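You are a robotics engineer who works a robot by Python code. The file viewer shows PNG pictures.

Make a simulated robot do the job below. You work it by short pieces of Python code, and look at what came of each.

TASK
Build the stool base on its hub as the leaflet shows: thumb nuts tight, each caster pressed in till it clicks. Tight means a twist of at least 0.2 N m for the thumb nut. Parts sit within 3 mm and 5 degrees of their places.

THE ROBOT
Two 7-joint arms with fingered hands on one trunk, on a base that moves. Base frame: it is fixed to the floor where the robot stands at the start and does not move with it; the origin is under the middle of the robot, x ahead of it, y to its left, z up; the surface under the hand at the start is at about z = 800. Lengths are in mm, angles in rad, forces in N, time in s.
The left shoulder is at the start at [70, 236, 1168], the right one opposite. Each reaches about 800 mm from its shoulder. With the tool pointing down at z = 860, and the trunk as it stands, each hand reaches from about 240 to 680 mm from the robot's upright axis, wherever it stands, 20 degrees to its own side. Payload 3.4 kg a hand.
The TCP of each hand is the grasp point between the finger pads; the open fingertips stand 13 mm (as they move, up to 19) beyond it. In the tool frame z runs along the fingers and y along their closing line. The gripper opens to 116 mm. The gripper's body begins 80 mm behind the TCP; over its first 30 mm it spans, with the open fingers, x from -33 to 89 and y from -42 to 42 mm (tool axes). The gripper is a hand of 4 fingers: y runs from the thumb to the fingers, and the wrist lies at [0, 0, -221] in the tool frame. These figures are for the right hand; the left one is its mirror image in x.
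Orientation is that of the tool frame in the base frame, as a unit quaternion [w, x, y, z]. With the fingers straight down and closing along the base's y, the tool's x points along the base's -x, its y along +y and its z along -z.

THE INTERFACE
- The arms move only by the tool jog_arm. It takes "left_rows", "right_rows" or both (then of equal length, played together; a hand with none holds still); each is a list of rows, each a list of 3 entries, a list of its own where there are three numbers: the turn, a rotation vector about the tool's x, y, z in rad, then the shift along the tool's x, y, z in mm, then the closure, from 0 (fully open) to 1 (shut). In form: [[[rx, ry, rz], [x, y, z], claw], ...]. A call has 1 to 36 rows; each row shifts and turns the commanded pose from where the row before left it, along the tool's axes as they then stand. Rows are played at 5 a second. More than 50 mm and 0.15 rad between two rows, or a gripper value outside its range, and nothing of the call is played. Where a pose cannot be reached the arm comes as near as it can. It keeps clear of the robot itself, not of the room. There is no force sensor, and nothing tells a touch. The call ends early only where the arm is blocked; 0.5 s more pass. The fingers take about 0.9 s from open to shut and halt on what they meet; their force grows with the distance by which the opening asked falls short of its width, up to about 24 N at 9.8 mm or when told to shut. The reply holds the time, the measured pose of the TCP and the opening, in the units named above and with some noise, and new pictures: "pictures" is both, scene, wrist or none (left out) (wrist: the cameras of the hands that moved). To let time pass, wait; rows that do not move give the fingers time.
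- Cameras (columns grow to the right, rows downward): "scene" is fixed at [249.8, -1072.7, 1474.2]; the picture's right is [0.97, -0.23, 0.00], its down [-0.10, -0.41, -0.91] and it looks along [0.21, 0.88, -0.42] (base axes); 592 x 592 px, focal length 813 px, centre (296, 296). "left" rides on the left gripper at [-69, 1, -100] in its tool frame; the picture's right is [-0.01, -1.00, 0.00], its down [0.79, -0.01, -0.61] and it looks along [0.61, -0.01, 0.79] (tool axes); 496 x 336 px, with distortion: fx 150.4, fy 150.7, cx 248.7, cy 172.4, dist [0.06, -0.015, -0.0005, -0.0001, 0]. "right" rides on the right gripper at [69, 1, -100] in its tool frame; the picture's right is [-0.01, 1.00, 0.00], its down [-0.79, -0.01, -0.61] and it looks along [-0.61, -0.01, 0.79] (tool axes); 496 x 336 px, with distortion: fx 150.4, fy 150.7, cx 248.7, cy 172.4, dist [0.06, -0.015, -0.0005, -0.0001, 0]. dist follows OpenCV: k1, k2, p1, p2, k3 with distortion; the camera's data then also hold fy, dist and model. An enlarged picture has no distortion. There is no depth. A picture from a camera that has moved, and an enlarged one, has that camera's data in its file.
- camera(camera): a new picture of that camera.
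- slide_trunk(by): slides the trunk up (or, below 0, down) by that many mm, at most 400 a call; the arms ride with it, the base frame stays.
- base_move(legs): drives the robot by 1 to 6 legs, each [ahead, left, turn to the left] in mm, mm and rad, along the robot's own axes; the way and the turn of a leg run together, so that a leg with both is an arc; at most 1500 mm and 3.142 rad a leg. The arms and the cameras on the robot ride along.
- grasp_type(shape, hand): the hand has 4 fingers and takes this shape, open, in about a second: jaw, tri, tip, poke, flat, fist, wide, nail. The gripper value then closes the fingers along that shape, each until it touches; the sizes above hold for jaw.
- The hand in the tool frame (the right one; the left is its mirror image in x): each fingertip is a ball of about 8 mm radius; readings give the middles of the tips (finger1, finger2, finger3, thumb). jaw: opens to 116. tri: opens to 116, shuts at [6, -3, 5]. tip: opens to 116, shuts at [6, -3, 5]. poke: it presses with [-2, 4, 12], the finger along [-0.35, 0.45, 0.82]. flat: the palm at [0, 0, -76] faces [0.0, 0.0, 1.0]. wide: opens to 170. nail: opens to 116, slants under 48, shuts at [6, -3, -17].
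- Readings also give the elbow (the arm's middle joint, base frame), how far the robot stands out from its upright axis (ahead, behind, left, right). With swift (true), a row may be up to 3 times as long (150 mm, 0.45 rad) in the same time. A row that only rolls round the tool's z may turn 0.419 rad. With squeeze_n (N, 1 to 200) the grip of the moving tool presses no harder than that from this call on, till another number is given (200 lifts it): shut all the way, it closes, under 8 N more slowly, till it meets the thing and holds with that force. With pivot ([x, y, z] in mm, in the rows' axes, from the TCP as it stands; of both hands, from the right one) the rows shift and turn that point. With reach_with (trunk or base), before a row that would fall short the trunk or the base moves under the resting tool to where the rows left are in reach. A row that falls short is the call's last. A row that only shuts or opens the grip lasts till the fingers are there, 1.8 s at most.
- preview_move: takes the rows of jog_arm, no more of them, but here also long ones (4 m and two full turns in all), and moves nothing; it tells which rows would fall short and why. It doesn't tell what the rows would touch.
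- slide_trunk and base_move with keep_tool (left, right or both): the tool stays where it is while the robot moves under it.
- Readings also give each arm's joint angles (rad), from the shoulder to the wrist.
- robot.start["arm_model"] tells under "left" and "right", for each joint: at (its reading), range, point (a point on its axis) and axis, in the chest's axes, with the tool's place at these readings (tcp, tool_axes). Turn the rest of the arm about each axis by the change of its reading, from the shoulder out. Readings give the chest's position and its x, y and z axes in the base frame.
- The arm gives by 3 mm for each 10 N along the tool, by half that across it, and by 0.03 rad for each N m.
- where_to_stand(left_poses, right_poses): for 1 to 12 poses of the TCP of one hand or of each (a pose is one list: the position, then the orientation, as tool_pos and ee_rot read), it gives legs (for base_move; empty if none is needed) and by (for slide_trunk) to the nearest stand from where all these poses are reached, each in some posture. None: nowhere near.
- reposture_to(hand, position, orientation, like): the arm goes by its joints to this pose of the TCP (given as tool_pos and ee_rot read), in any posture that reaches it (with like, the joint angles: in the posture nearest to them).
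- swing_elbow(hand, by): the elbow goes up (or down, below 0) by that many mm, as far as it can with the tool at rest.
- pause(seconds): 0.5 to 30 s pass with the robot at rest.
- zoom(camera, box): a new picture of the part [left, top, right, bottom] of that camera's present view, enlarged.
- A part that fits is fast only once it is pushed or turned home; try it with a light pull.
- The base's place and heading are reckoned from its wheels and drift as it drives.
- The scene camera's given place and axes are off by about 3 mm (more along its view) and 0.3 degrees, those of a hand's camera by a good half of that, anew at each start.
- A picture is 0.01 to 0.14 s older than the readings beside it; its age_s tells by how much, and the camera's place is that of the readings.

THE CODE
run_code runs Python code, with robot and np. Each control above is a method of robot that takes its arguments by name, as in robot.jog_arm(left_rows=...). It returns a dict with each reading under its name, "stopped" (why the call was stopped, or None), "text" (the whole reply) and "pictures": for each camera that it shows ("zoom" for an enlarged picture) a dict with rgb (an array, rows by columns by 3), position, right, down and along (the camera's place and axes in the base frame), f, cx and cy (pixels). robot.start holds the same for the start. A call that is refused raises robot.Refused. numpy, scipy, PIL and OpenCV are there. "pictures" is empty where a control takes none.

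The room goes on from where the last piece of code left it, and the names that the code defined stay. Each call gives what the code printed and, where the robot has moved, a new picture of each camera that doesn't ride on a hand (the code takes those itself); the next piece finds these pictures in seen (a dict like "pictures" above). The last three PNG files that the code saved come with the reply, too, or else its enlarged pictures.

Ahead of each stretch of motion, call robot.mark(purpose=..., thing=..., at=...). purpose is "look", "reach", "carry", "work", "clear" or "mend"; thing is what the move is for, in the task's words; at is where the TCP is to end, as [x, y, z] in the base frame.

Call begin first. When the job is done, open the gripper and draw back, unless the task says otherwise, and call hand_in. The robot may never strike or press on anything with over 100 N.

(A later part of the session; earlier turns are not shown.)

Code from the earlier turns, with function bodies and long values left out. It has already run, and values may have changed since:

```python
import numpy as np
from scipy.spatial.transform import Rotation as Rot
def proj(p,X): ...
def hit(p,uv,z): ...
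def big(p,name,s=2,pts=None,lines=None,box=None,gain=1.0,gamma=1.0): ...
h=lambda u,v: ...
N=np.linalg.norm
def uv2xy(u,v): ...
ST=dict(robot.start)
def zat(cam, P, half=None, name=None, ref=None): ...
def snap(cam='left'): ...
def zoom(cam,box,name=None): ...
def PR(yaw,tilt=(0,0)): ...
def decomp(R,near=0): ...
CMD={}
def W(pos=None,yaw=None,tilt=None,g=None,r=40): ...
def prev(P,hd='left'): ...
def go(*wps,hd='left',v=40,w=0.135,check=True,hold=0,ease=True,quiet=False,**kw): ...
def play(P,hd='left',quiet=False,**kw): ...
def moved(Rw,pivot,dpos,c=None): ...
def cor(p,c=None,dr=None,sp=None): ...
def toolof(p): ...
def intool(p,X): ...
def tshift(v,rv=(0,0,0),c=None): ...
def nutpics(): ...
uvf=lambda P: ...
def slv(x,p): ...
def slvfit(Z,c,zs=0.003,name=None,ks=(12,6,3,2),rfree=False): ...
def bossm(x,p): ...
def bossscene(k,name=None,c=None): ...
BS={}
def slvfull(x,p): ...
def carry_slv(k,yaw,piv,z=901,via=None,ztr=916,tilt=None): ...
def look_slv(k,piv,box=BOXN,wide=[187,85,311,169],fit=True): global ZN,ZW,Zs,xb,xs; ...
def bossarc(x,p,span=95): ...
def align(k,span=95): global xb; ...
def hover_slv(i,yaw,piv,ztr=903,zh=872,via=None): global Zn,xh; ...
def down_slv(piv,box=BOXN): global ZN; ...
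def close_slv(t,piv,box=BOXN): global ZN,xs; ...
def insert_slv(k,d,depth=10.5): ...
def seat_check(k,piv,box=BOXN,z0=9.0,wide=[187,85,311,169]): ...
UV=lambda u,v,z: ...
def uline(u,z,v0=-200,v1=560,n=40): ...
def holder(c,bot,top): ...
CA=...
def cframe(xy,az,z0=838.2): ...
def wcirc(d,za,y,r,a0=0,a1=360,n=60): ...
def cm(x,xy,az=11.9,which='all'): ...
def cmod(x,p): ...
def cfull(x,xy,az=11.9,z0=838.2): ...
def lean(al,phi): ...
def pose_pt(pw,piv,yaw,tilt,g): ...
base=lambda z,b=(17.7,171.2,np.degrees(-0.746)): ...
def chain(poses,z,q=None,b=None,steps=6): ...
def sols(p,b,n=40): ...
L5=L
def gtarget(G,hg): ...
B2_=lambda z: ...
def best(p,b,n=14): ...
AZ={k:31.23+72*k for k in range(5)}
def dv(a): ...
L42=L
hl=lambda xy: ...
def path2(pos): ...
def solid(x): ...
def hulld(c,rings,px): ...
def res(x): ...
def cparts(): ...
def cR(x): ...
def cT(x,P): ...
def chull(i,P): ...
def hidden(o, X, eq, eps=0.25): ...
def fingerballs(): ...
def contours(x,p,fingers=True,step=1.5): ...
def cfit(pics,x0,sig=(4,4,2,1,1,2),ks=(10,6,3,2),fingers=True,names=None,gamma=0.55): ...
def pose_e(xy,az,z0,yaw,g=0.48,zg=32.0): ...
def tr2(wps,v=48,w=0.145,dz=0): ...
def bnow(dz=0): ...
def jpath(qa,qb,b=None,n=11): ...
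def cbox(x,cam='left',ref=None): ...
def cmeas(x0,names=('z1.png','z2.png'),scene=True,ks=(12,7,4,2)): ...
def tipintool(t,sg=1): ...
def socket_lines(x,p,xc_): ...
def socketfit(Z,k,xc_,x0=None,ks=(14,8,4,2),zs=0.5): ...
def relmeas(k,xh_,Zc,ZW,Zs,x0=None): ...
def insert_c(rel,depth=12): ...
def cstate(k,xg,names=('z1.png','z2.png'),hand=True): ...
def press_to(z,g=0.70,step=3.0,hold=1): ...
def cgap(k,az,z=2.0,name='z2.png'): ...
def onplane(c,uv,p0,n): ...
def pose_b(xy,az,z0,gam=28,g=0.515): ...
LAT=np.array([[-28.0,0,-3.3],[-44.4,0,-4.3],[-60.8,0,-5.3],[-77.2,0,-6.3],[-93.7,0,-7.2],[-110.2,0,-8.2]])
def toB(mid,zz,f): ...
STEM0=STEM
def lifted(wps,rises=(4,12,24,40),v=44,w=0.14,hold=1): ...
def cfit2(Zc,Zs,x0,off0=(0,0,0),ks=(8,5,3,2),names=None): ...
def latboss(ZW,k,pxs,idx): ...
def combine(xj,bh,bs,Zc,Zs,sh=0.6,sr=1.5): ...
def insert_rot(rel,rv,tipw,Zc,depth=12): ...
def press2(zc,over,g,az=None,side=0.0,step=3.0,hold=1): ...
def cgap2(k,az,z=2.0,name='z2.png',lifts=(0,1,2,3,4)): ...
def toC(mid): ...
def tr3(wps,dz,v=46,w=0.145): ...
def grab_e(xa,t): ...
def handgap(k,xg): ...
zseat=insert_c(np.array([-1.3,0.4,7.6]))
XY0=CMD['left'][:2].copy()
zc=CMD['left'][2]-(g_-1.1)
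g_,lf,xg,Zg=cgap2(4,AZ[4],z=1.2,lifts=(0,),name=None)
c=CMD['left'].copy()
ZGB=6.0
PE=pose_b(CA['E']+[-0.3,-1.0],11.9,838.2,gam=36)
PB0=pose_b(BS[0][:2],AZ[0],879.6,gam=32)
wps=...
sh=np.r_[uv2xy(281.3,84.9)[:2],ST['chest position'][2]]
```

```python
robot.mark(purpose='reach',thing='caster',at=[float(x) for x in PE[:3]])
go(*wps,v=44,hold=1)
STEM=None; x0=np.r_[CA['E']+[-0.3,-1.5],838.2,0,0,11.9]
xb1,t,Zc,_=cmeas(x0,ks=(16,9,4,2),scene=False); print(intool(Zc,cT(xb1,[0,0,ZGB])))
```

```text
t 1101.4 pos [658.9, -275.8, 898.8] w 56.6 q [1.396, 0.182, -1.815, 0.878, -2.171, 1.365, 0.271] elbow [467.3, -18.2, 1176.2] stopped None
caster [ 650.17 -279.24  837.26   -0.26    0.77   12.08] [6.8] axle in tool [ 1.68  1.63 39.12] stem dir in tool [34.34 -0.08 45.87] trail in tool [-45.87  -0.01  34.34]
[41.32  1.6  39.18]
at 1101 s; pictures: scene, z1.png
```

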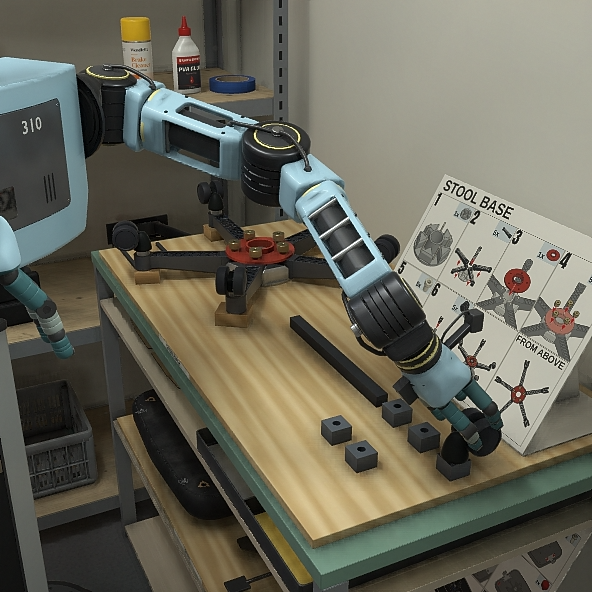

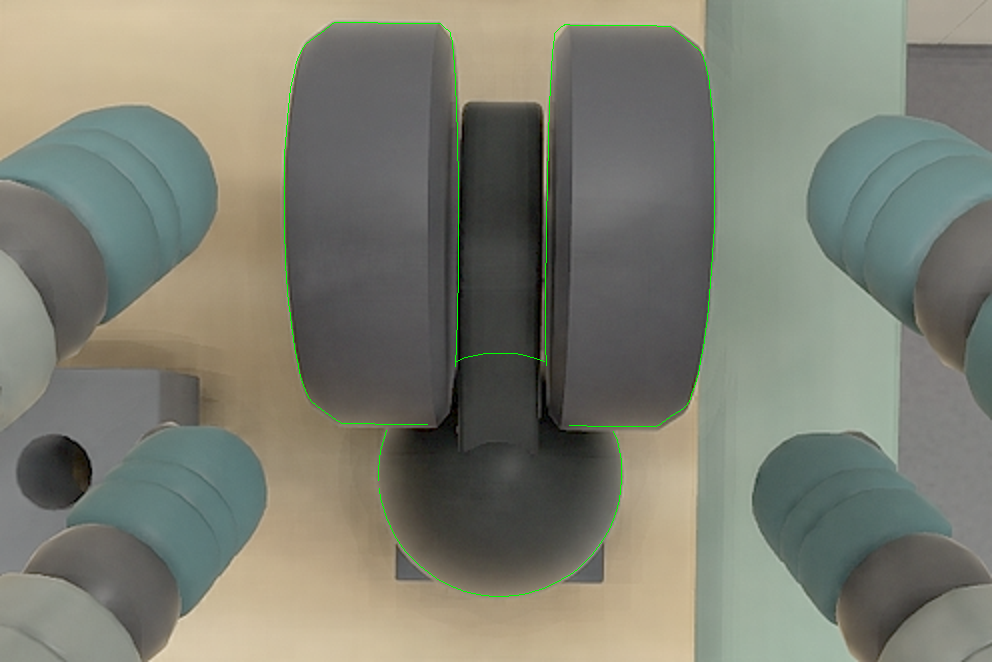

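```python
GB=np.array([18.4,1.0,4.6])
t=intool(Zc,cT(xb1,[-0.3,0,ZGB+1.6])); pos,yaw,tl=tshift(t-GB)
go(W([pos[0],pos[1],pos[2]+24],r=5),W(pos),v=14,hold=1)
xb2,t,Zc,_=cmeas(xb1,scene=False); t=intool(Zc,cT(xb2,[-0.3,0,ZGB+0.4])); print('cone point in tool',t,ST['left_fingertips'])
assert N(t-GB)<3
GBC=0.79
pos,yaw,tl=tshift((t-GB)*0.8); play(np.array([np.r_[pos,yaw,tl,0.515],np.r_[pos,yaw,tl,GBC]])); print(ST['left_fingertips'])
xb3,t,Zc,Zs_=cmeas(xb2); tcp=intool(Zc,cT(xb3,[0,0,ZGB])); print('cone point in tool',tcp)
```

```text
t 1102.8 pos [661.9, -275.5, 858.1] w 56.7 q [1.316, 0.115, -1.834, 0.733, -2.19, 1.279, 0.258] elbow [455.1, -27.1, 1150.9] stopped None
caster [ 648.6  -278.95  838.76   -0.27    1.4    11.97] [6.9] axle in tool [-20.07   0.71   5.34] stem dir in tool [34.91  0.09 45.44] trail in tool [-45.44  -0.2   34.91]
cone point in tool [19.56  0.86  4.4 ] [[-19.2, 36.7, 4.7], [19.0, 36.3, 4.3], [18.8, -35.7, 3.5], [-17.5, -37.7, 4.4]]
t 1104.1 pos [662.2, -275.2, 857.7] w 39.0 q [1.314, 0.115, -1.834, 0.735, -2.19, 1.278, 0.26] elbow [454.2, -25.4, 1152.7] stopped None
[[-19.5, 29.2, 5.0], [18.5, 21.6, 4.1], [18.6, -21.1, 3.0], [-18.1, -29.2, 4.0]]
caster [ 648.38 -278.72  838.95   -0.43    1.13   11.87] [6.6] axle in tool [-19.94   0.89   4.38] stem dir in tool [34.78 -0.08 45.54] trail in tool [-45.54  -0.3   34.78]
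cone point in tool [19.69  1.02  4.06]
at 1104 s; pictures: scene, z1.png, z2.png
```

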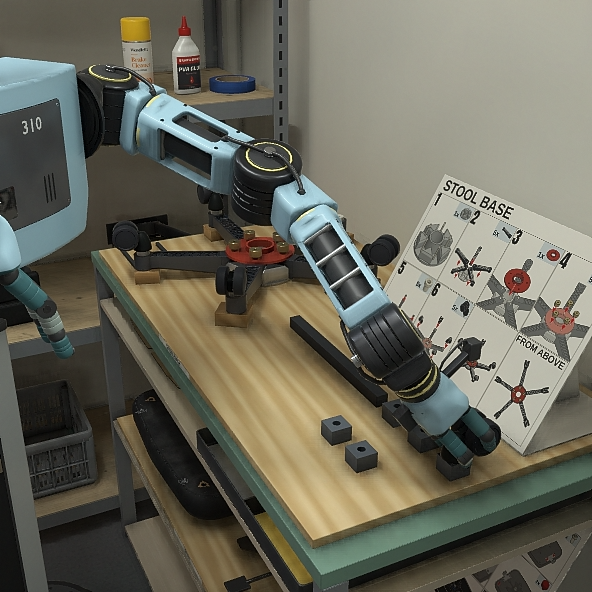

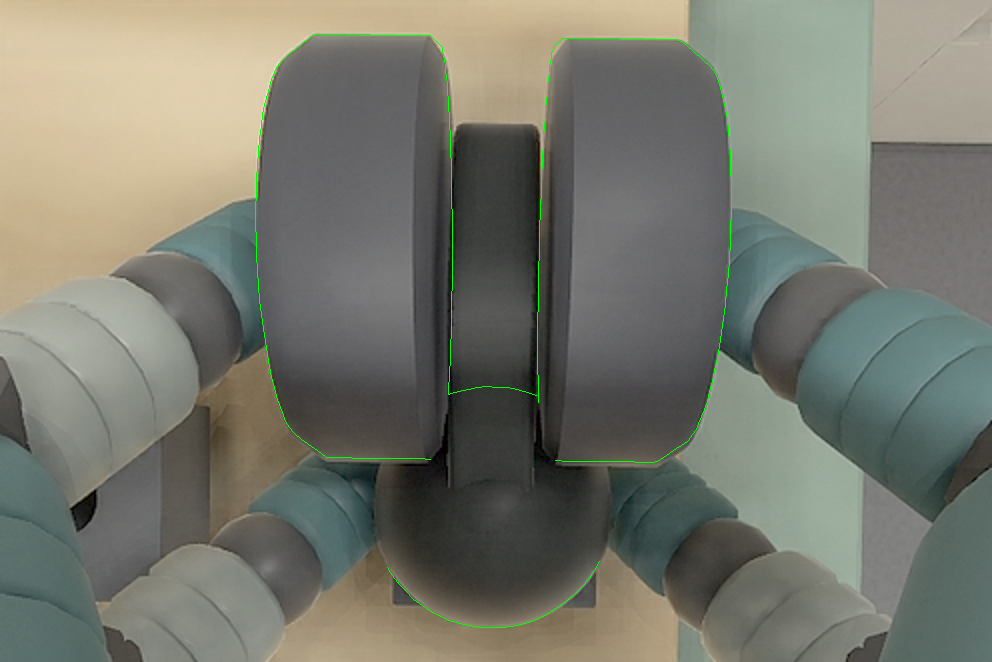

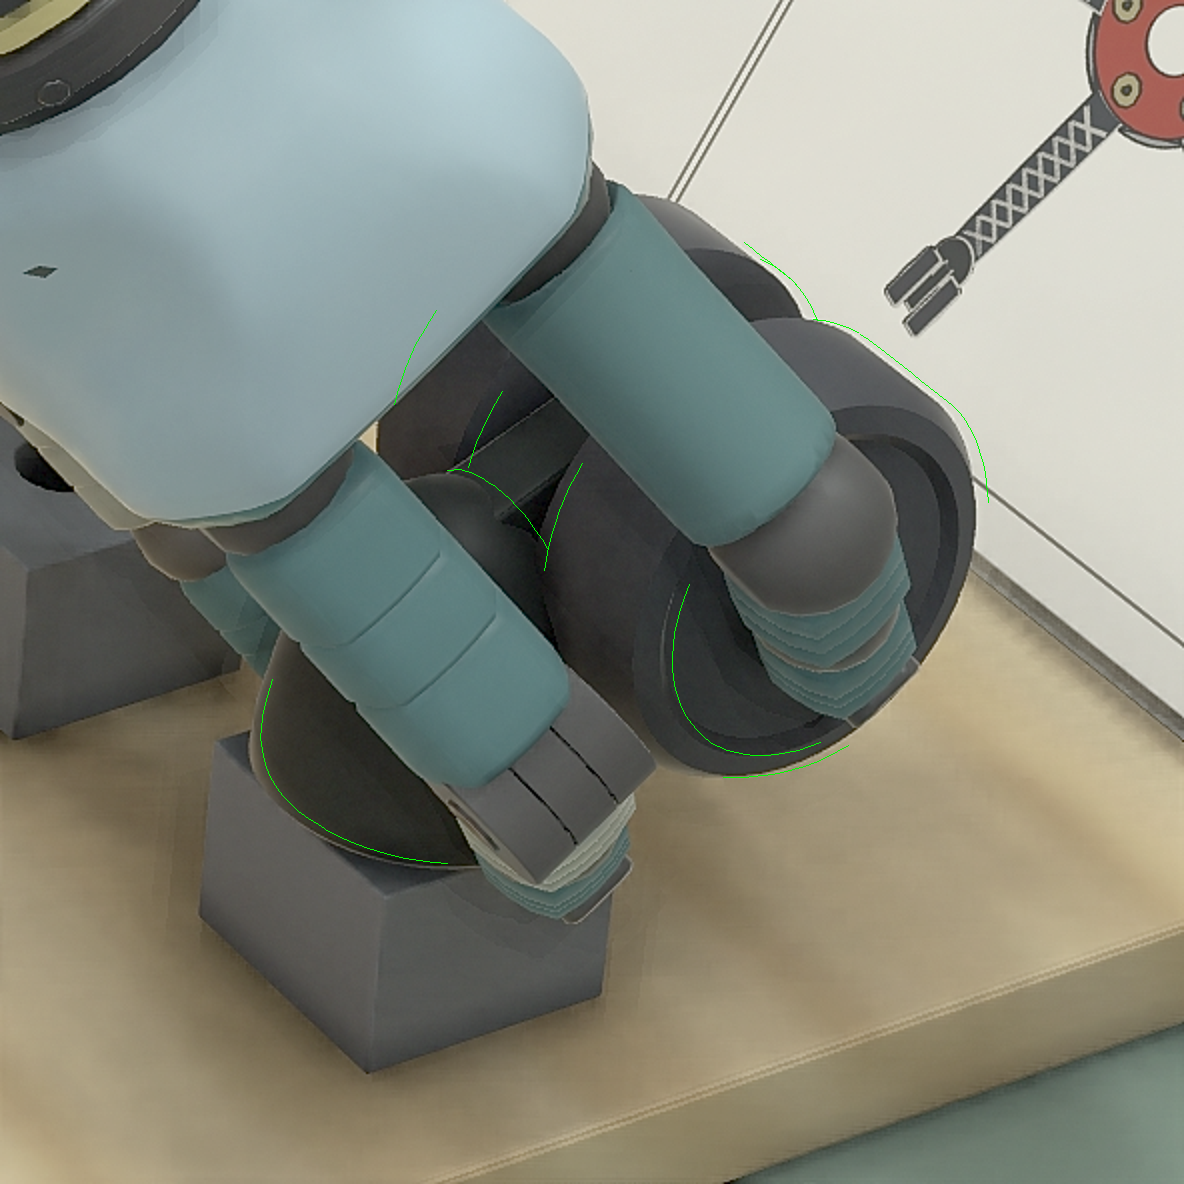

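```python
STEM=STEM0
TIPB=np.array([34.9,1.0,31.1]); Y0=AZ[0]; HB=pose_pt(BS[0]+[-0.5,-1.0,8+8],TIPB,Y0,lean(33.5,Y0),GBC); print(HB)
c=CMD['left']
P=lifted([W(c[:3]+[0,0,88],r=25),W(UV(660,215,955),yaw=24,tilt=lean(34.5,24),r=110),W(HB[:3]+[0,0,20]-6*dv(Y0),yaw=Y0,tilt=HB[4:6],r=12),W(HB[:3])],v=46); print(len(P),prev(P)); assert len(P)<=36 and prev(P).startswith('every')
robot.mark(purpose='carry',thing='caster',at=[float(HB[0]),float(HB[1]),float(HB[2]-29.6)])
play(P); print(ST['left_fingertips'])
x0=np.r_[BS[0]+[0,0,16+22.6],lean(1.5,Y0),AZ[0]]
xb5,t5,Zc5,Zs5=cmeas(x0,ks=(16,9,4,2),names=(None,None)); print('cone point in tool',intool(Zc5,cT(xb5,[0,0,ZGB])))
xj=cfit2(Zc5,Zs5,xb5,off0=(0,0,0),ks=(12,7,3,2),names=('z1.png','z2.png'))
L=snap('left'); Rk=Rot.from_euler('z',AZ[0],degrees=True); LW=Rk.apply(LAT)+BS[0]; ZW=zat('left',LW[:4],ref=L); big(cor(ZW),'z3.png',2,gamma=0.6,pts=LW)
```

```text
[755.27 562.58 931.8   31.23  17.37 -28.65   0.79]
27 every row is in reach
t 1110.5 pos [751.6, 564.0, 929.7] w 39.8 q [1.557, 1.948, -2.014, 0.976, -1.543, 0.641, -1.147] elbow [380.3, 393.4, 1221.5] stopped None
[[-19.5, 29.2, 5.0], [18.7, 20.8, 2.9], [18.6, -21.1, 3.0], [-18.2, -27.8, 3.9]]
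caster [739.6  556.38 907.99  -0.01   0.6   31.24] [5.9] axle in tool [-18.42   1.16   4.38] stem dir in tool [32.24  0.25 47.37] trail in tool [-47.37  -0.24  32.24]
cone point in tool [21.18  1.4   6.22]
joint [739.64 555.88 908.32  -0.81   0.96  31.48  -1.03   2.47   0.38] [5.6, 8.7]
at 1111 s; pictures: scene, z1.png, z2.png, z3.png
```

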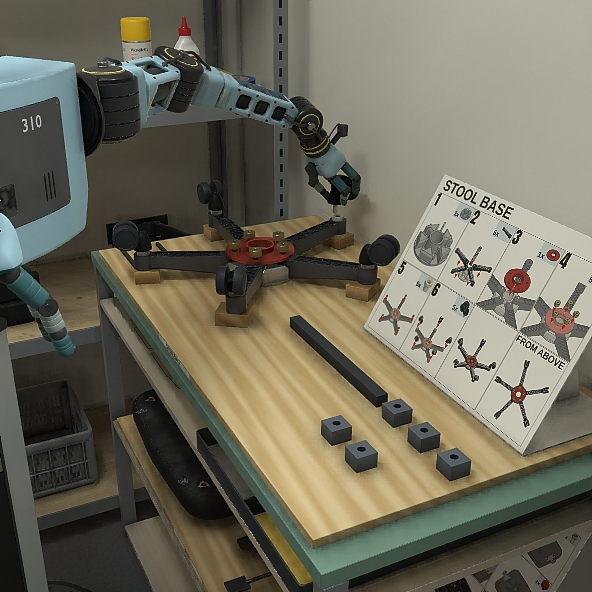

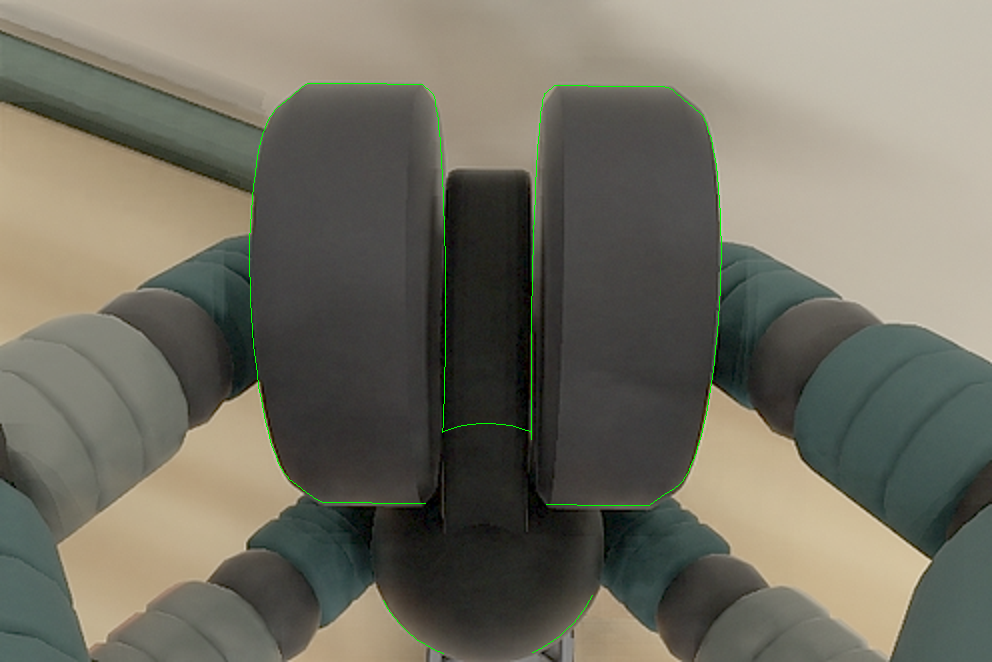

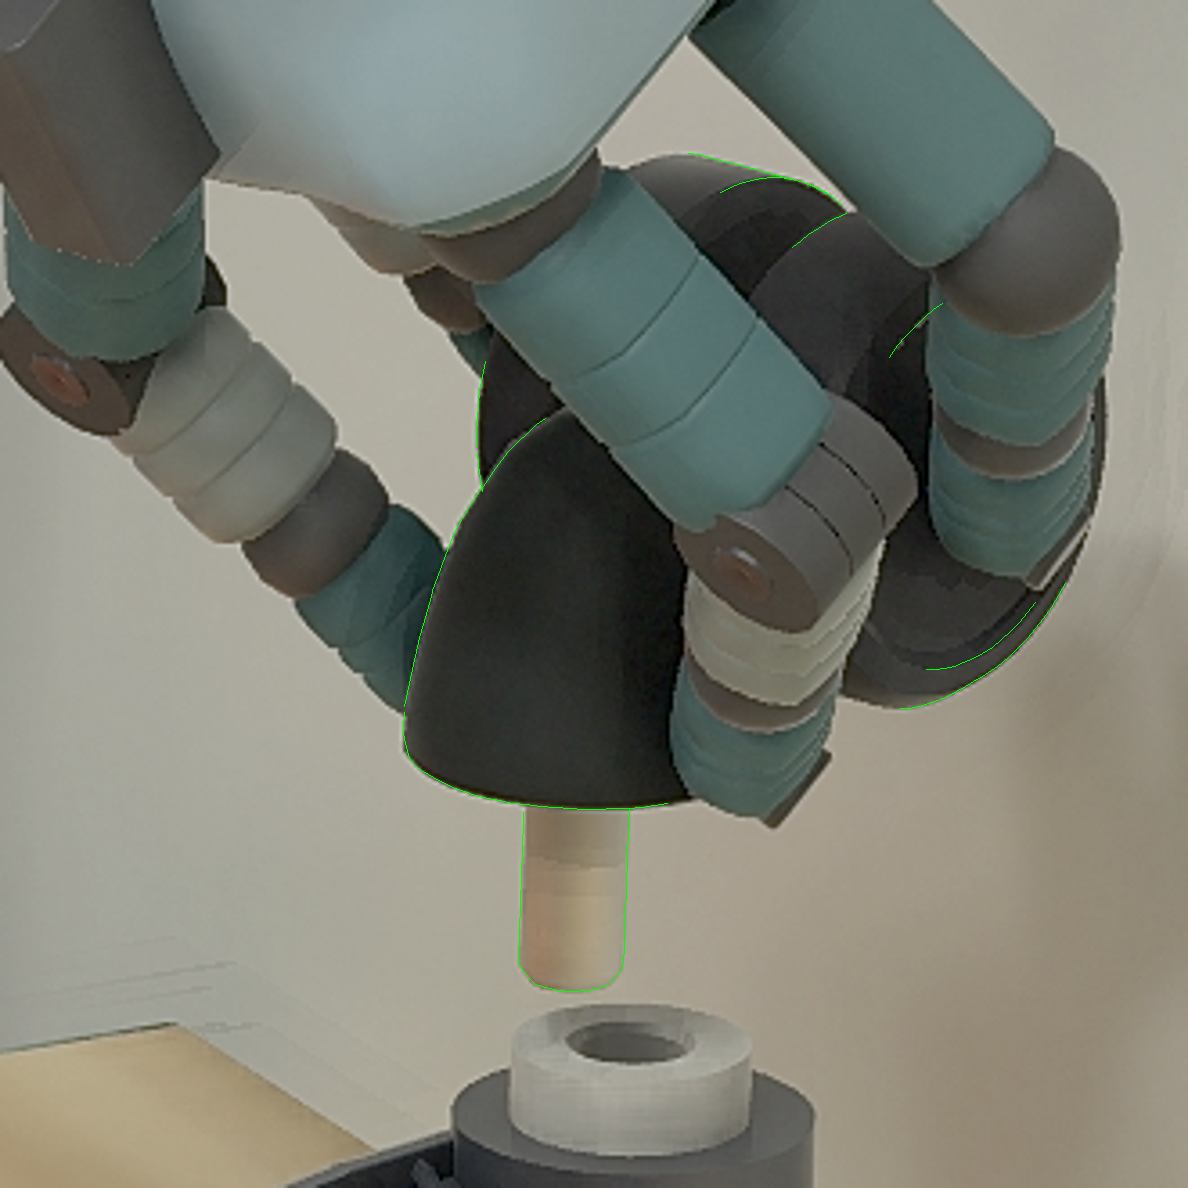

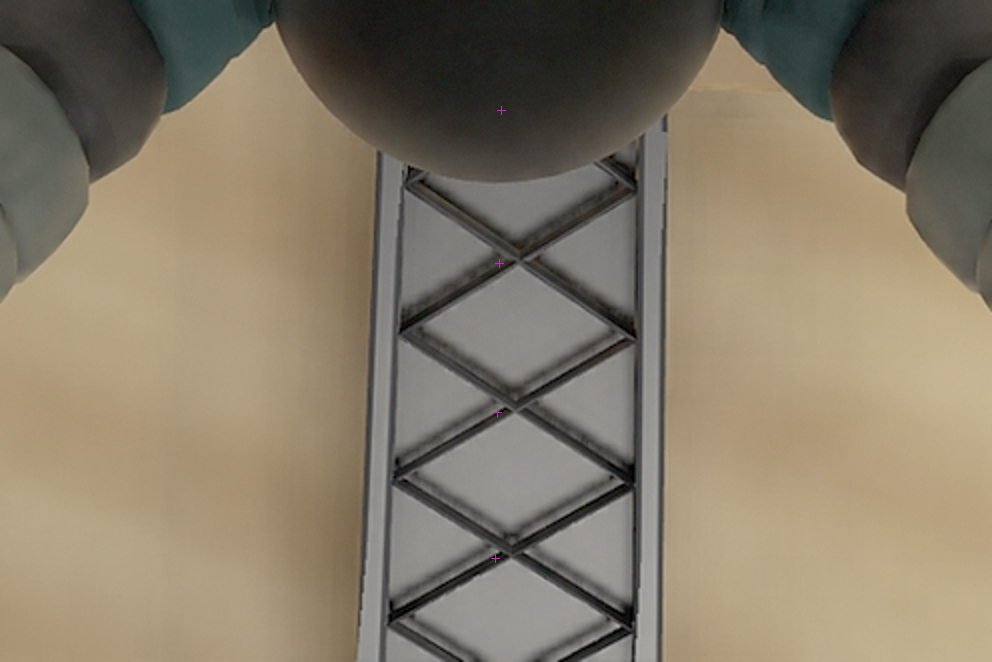

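```python
L0h=snap('left'); big(cor(L0h),'z1.png',2,gamma=0.8)
c_=cor(Zc5)
for nm,pxs in (('board edge',[(0,103),(245,190)]),('green outer',[(0,30),(263,128)])):
    for z in (814.8,800): print(nm,z,[uvf(hit(c_,h(*p),z)).round(1) for p in pxs])
c5=cor(L5)
for z in (814.8,805,800): print('L5 green',z,[uvf(hit(c5,h(*p),z)).round(1) for p in ((640,268),(985,112))])
Pw=cT(xj[:6],np.concatenate(cparts()[:2])); print('wheel max u',max(uvf(p)[0] for p in Pw), 'cam',uvf(c_['position']),c_['position'][2])
big(cor(L42),'z2.png',4,box=(250,130,496,336),gamma=0.8)
Zw=zoom('scene',[300,140,400,240]); big(Zw,'z3.png',2,gamma=1.0)
```

```text
board edge 814.8 [array([902.6, 524.2]), array([902.2, 458.8])]
board edge 800 [array([905.2, 533.4]), array([904.8, 463.8])]
green outer 814.8 [array([919.8, 529.5]), array([918.4, 459.2])]
green outer 800 [array([923.5, 538.9]), array([922. , 464.3])]
L5 green 814.8 [array([903.4, 183.2]), array([906.8, 357.3])]
L5 green 805 [array([912.1, 183.7]), array([915.7, 366.2])]
L5 green 800 [array([916.6, 183.9]), array([920.2, 370.8])]
wheel max u 907.0367742163266 cam [860.3  377.72] 1052.465664137655
at 1111 s; pictures: z1.png, z2.png, z3.png
```

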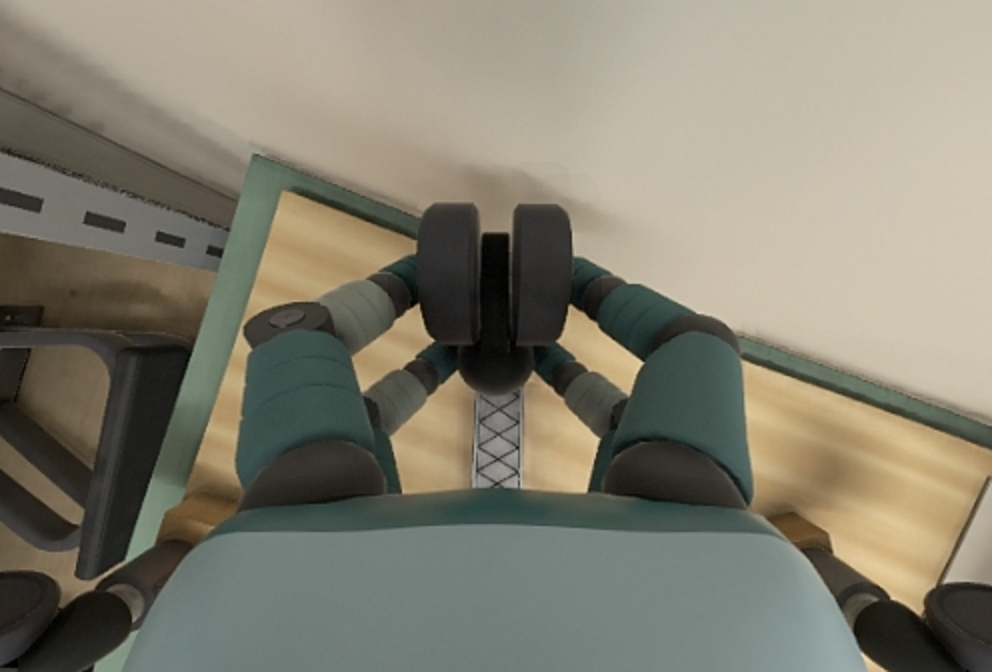

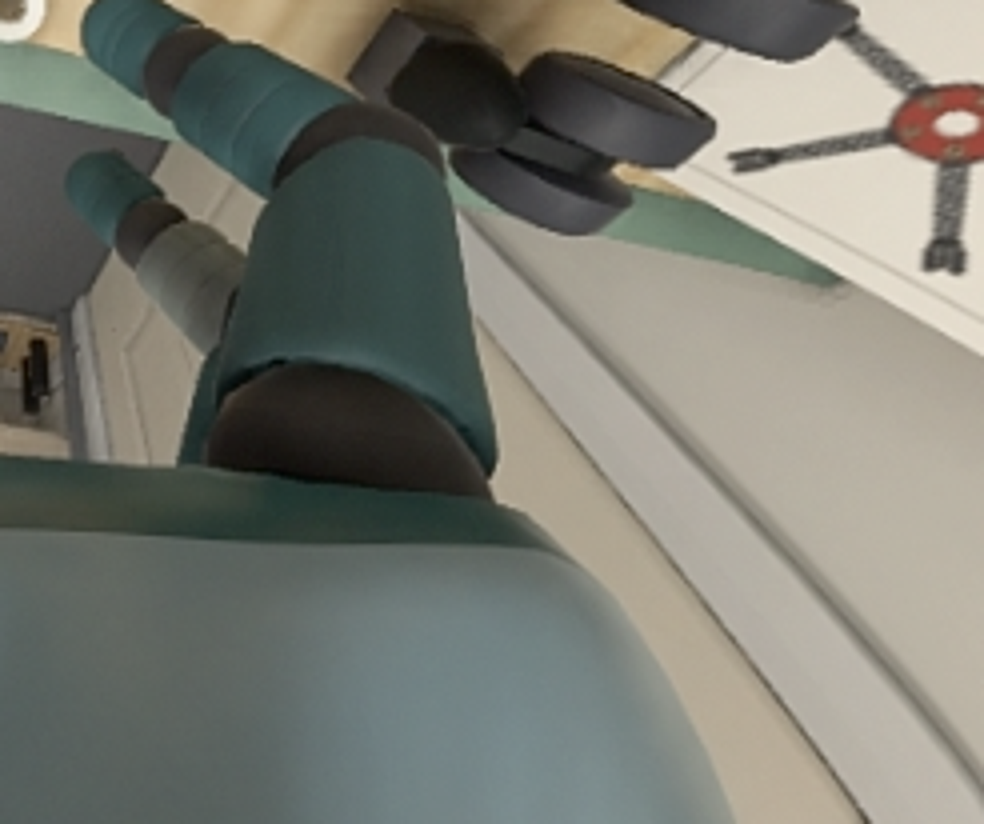

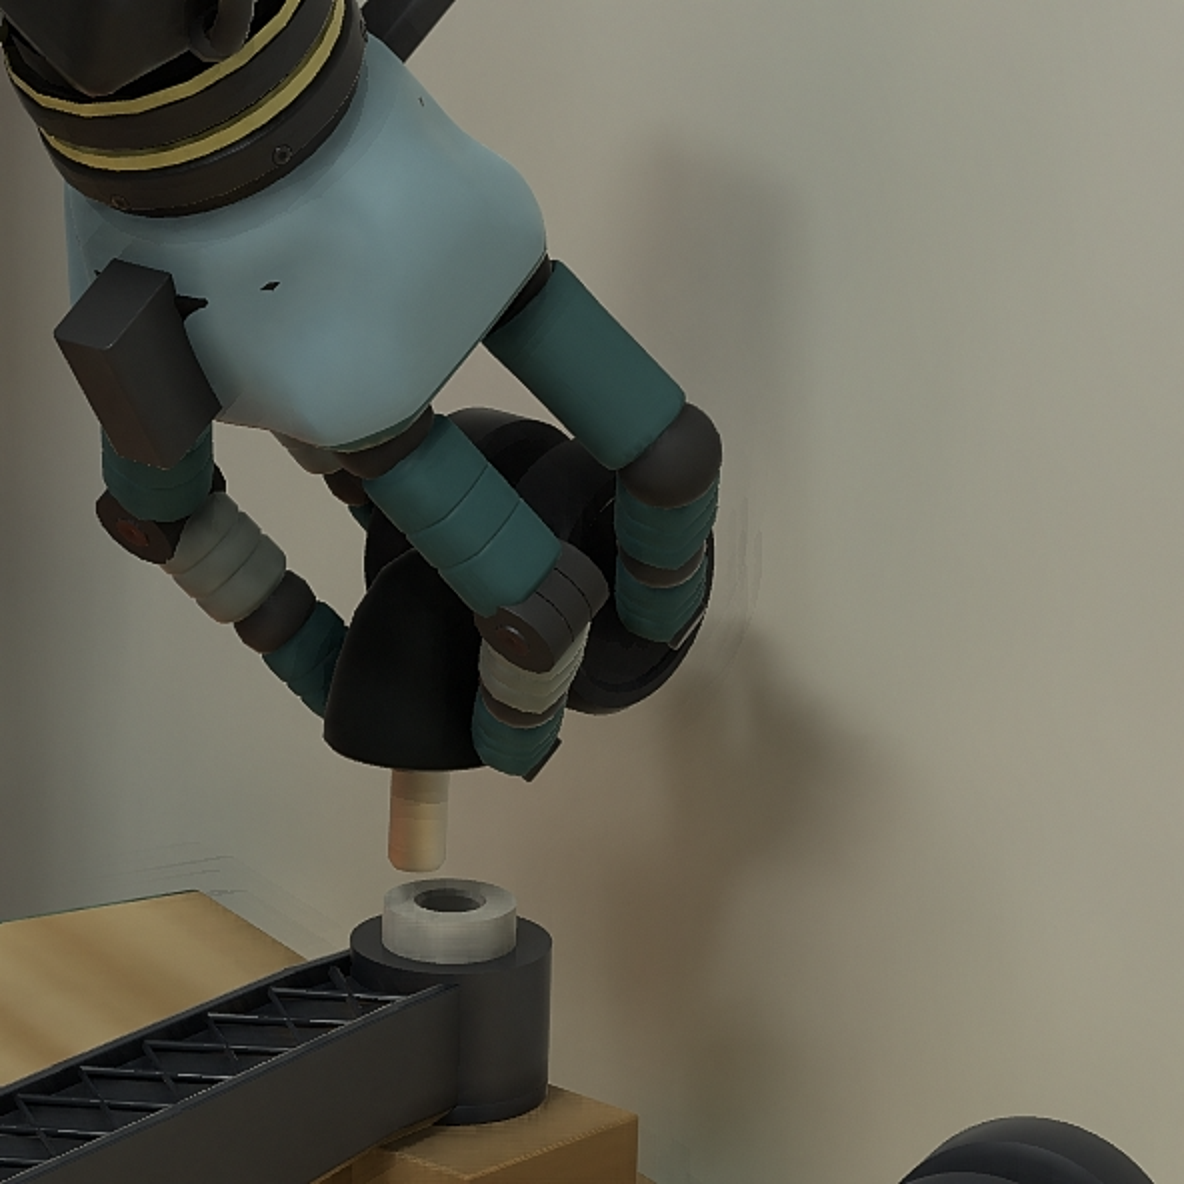

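```python
bh=latboss(ZW,0,[(520,260),(516,407),(513,551)],[1,2,3])
bs,s2,l2=socketfit(Zs5,0,xj[:6]+np.r_[xj[6:],0,0,0],ks=(5,4,3,2),zs=0.05); print(bs-BS[0],s2)
rel=combine(xj,bh,bs,Zc5,Zs5)
xs_,sc=cfit([Zs5],xj[:6]+np.r_[xj[6:],0,0,0],sig=(2,2,2,2,2,1),ks=(5,4,3,2)); print(xs_,sc)
for x in (xb5,xj,xs_): print('tilt in caster axes (about trail, about axle)',Rot.from_euler('z',-AZ[0],degrees=True).apply([x[3],x[4],0]))
print(decomp(toolof(Zc5)[1],31),CMD['left'])
```

```text
lattice boss [ 1.41 -1.45 -0.35] 0.92
[ 0.14 -0.11 -0.01] 7.6625189781188965
hand [-7.19 -1.23  7.48] scene [-6.95 -0.1   7.52] -> rel [-7.27 -1.17  7.9 ]
[737.84 555.73 909.56  -1.24   0.88  31.43] [8.7]
tilt in caster axes (about trail, about axle) [0.3  0.52 0.  ]
tilt in caster axes (about trail, about axle) [-0.2   1.24  0.  ]
tilt in caster axes (about trail, about axle) [-0.6  1.4  0. ]
(np.float64(31.469172791146093), array([ 17.66, -28.74])) [755.27 562.58 931.8   31.23  17.37 -28.65   0.79]
at 1111 s; pictures: none, as the robot has not moved
```

```python
c=CMD['left'].copy(); tipw=cT(xj[:6],[0,0,-22.6]); piv=c[:3]+(tipw-toolof(Zc5)[0]); rv=Rot.from_euler('z',AZ[0],degrees=True).apply([0.2,-2.3,0])
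p1,yaw,tl=moved(Rot.from_rotvec(np.radians(rv)),piv,[6.4,1.0,-(rel[2]-4.0)]); s1=np.r_[p1,yaw,tl,c[6]]
P=np.array([c+(s1-c)*f for f in (0.4,0.8,1,1)]); print(prev(P)); play(P)
x0=np.r_[BS[0]+[1,-1,12+22.6],lean(1.3,Y0),AZ[0]]
L=snap('left'); Zc5=zoom('left',[190,108,310,189]); Zs5=zat('scene',cT(x0,np.array([[0,0,-30],[60,0,60],[-25,0,40]])),half=50)
xb5,sc=cfit([Zc5],x0,ks=(16,9,4,2)); xj=cfit2(Zc5,Zs5,xb5,off0=(-1,1,0),ks=(12,7,3,2),names=('z1.png','z2.png'))
ZW=zat('left',LW[:4],ref=L); big(cor(ZW),'z3.png',2,gamma=0.6,pts=LW+bh-BS[0]); print(proj(cor(ZW),LW+bh-BS[0])*2+0.5)
```

```text
every row is in reach
t 1111.4 pos [757.0, 563.0, 928.0] w 39.8 q [1.545, 1.944, -2.035, 0.993, -1.573, 0.588, -1.096] elbow [379.6, 394.7, 1218.0] stopped None
joint [742.38 556.14 906.11   0.05  -0.66  31.37   0.88   1.15  -0.2 ] [6.4, 8.4]
[[516.67 103.7 ]
 [514.84 259.33]
 [513.04 412.43]
 [511.27 563.05]
 [509.52 712.68]
 [507.79 859.52]]
at 1111 s; pictures: scene, z1.png, z2.png, z3.png
```

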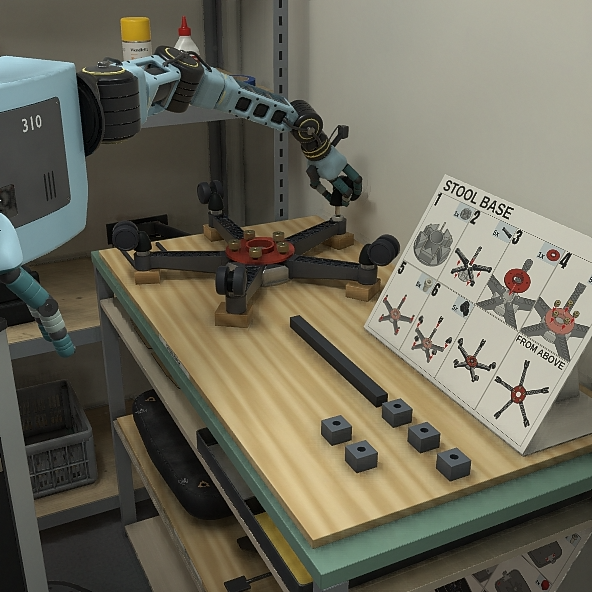

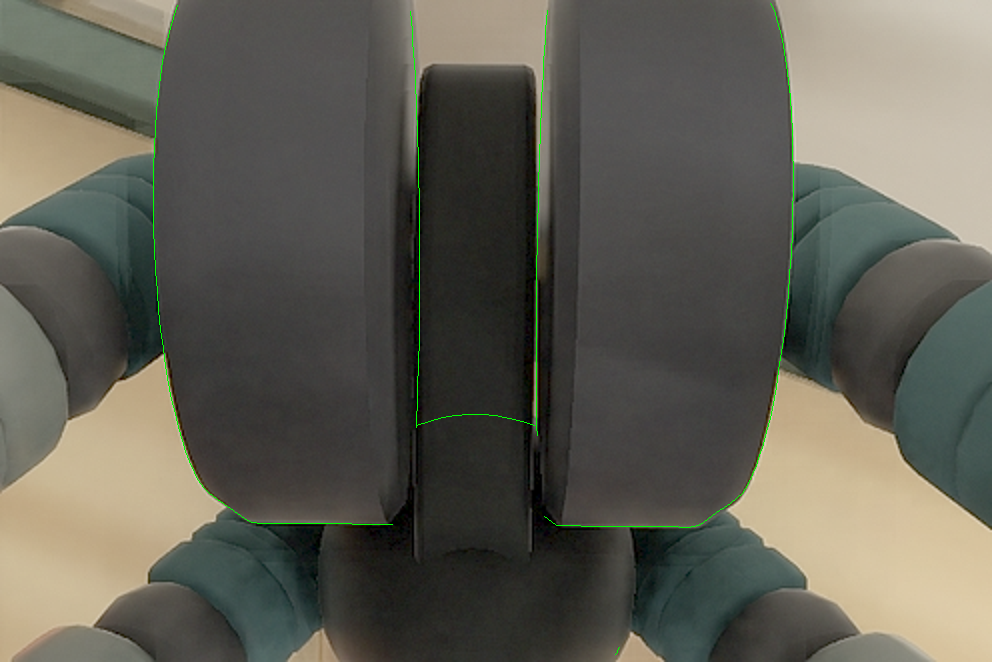

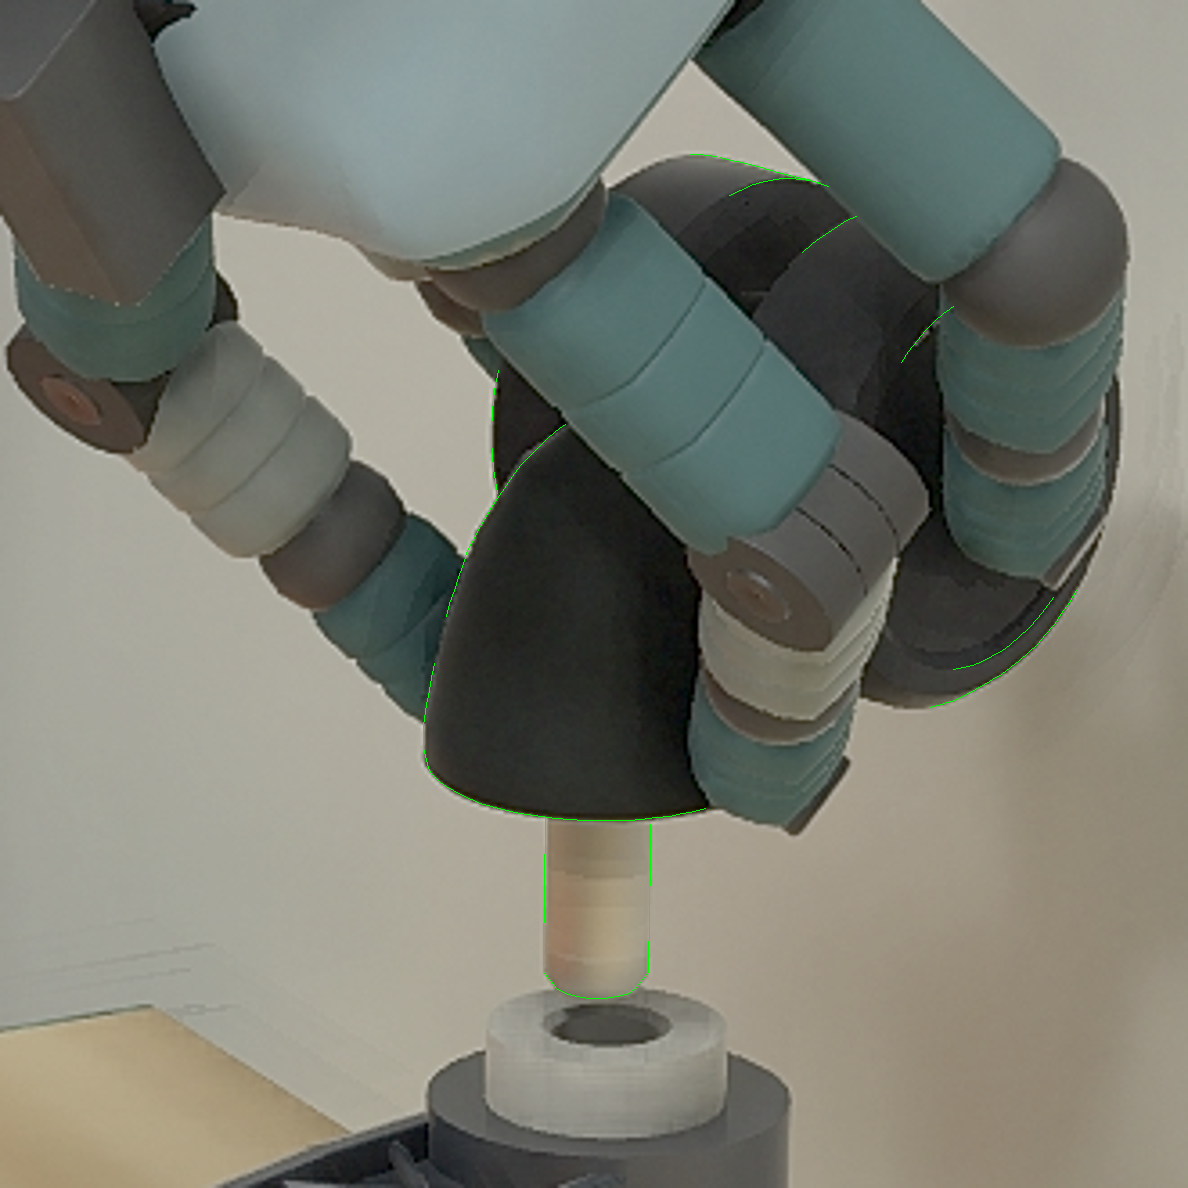

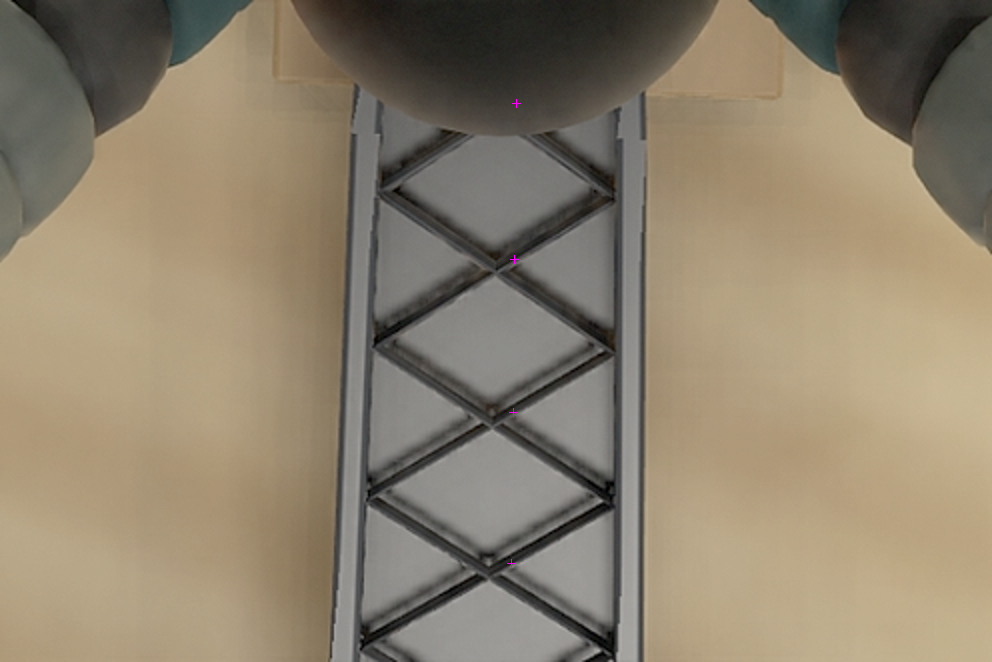

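```python
bh=latboss(ZW,0,[(497,270),(493,423),(490,573)],[1,2,3])
bs,s2,l2=socketfit(Zs5,0,xj[:6]+np.r_[xj[6:],0,0,0],ks=(5,4,3,2),zs=0.05)
rel=combine(xj,bh,bs,Zc5,Zs5); assert N(rel[:2])<3 and 3<rel[2]<7
rv=Rot.from_euler('z',AZ[0],degrees=True).apply([0,-0.6,0])
zseat=insert_rot(rel,rv,cT(xj[:6],[0,0,-22.6]),Zc5); print(zseat,ST['left_fingertips'])
g_,lf,xg,Zg=cgap2(0,AZ[0],z=10.6,lifts=(0,)); print('about axle',Rot.from_euler('z',-AZ[0],degrees=True).apply([xg[3],xg[4],0]))
```

```text
lattice boss [-0.52 -0.24 -0.09] 1.01
hand [-1.88 -1.86  5.  ] scene [-1.66 -0.88  4.72] -> rel [-1.95 -1.83  5.07]
t 1113.4 pos [759.7, 564.4, 909.2] w 39.8 q [1.58, 1.904, -2.145, 0.944, -1.515, 0.52, -1.107] elbow [388.6, 389.4, 1214.3] stopped None
900.9369394601043 [[-19.5, 29.2, 5.0], [18.7, 20.8, 2.9], [18.6, -21.1, 3.0], [-18.2, -27.8, 3.9]]
gap 10.17 side 0.26 | leg lift 0.23 side 0.49 (score 8.9) angles [ 0.29 -1.4  31.25] score [7.6] | cmd z 911.5 read z 909.2
about axle [-0.48 -1.35  0.  ]
at 1113 s; pictures: scene, z2.png
```

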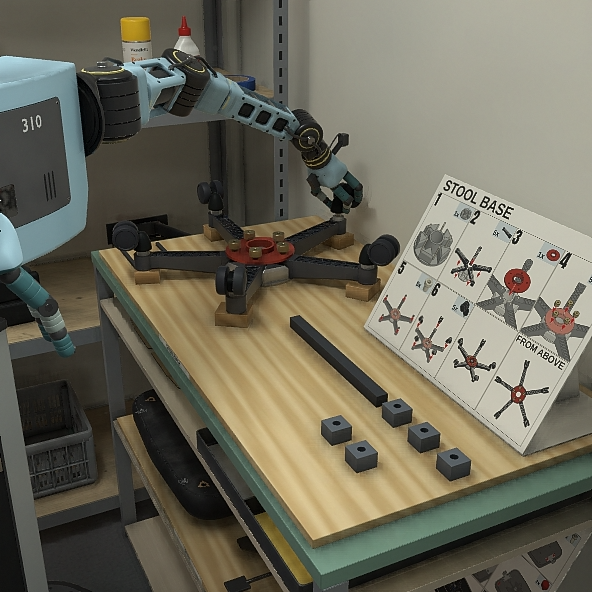

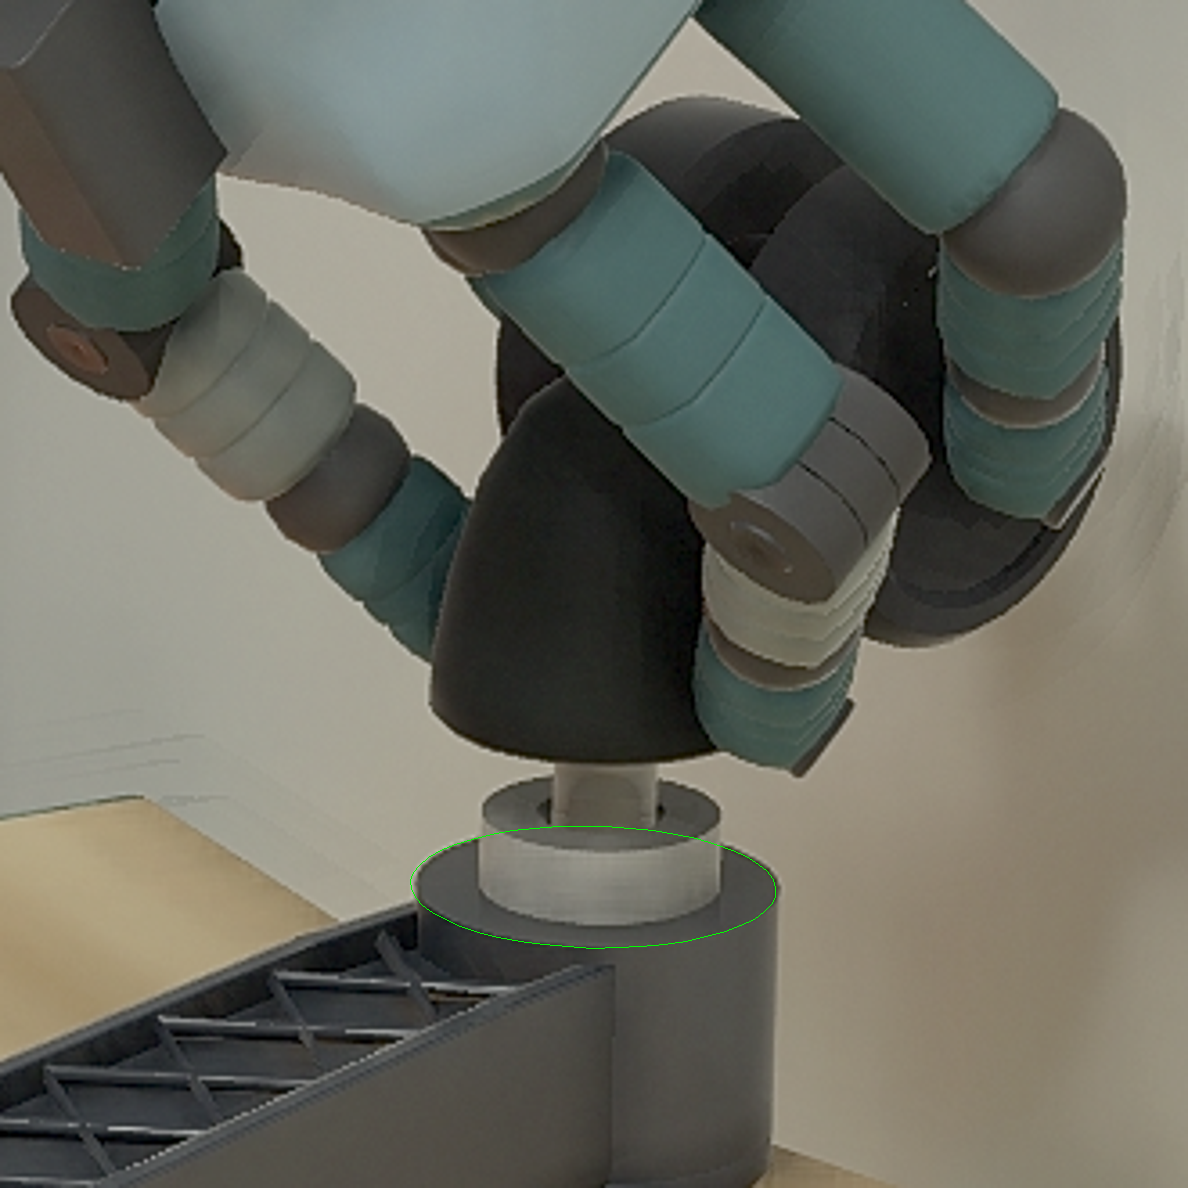

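```python
XY0=CMD['left'][:2].copy(); zc=CMD['left'][2]-(g_-1.1)
robot.mark(purpose='work',thing='caster',at=[float(XY0[0]),float(XY0[1]),float(zc)])
press2(zc,11.0,0.84,AZ[0],0.2,hold=2)
g_,lf,xg,Zg=cgap2(0,AZ[0],z=1.2,lifts=(0,)); print('about axle',Rot.from_euler('z',-AZ[0],degrees=True).apply([xg[3],xg[4],0]))
```

```text
t 1115.3 pos [760.1, 564.5, 901.0] w 40.1 q [1.702, 1.868, -2.293, 0.871, -1.463, 0.487, -1.152] elbow [398.6, 386.1, 1204.9] stopped None
[[-19.7, 29.4, 4.6], [18.7, 20.8, 2.9], [18.6, -21.1, 3.0], [-19.7, -27.5, 3.9]]
gap 1.31 side 0.08 | leg lift 0.14 side 0.39 (score 8.7) angles [ 0.66 -1.04 31.32] score [6.7] | cmd z 891.5 read z 901.0
about axle [ 0.02 -1.23  0.  ]
at 1115 s; pictures: scene, z2.png
```

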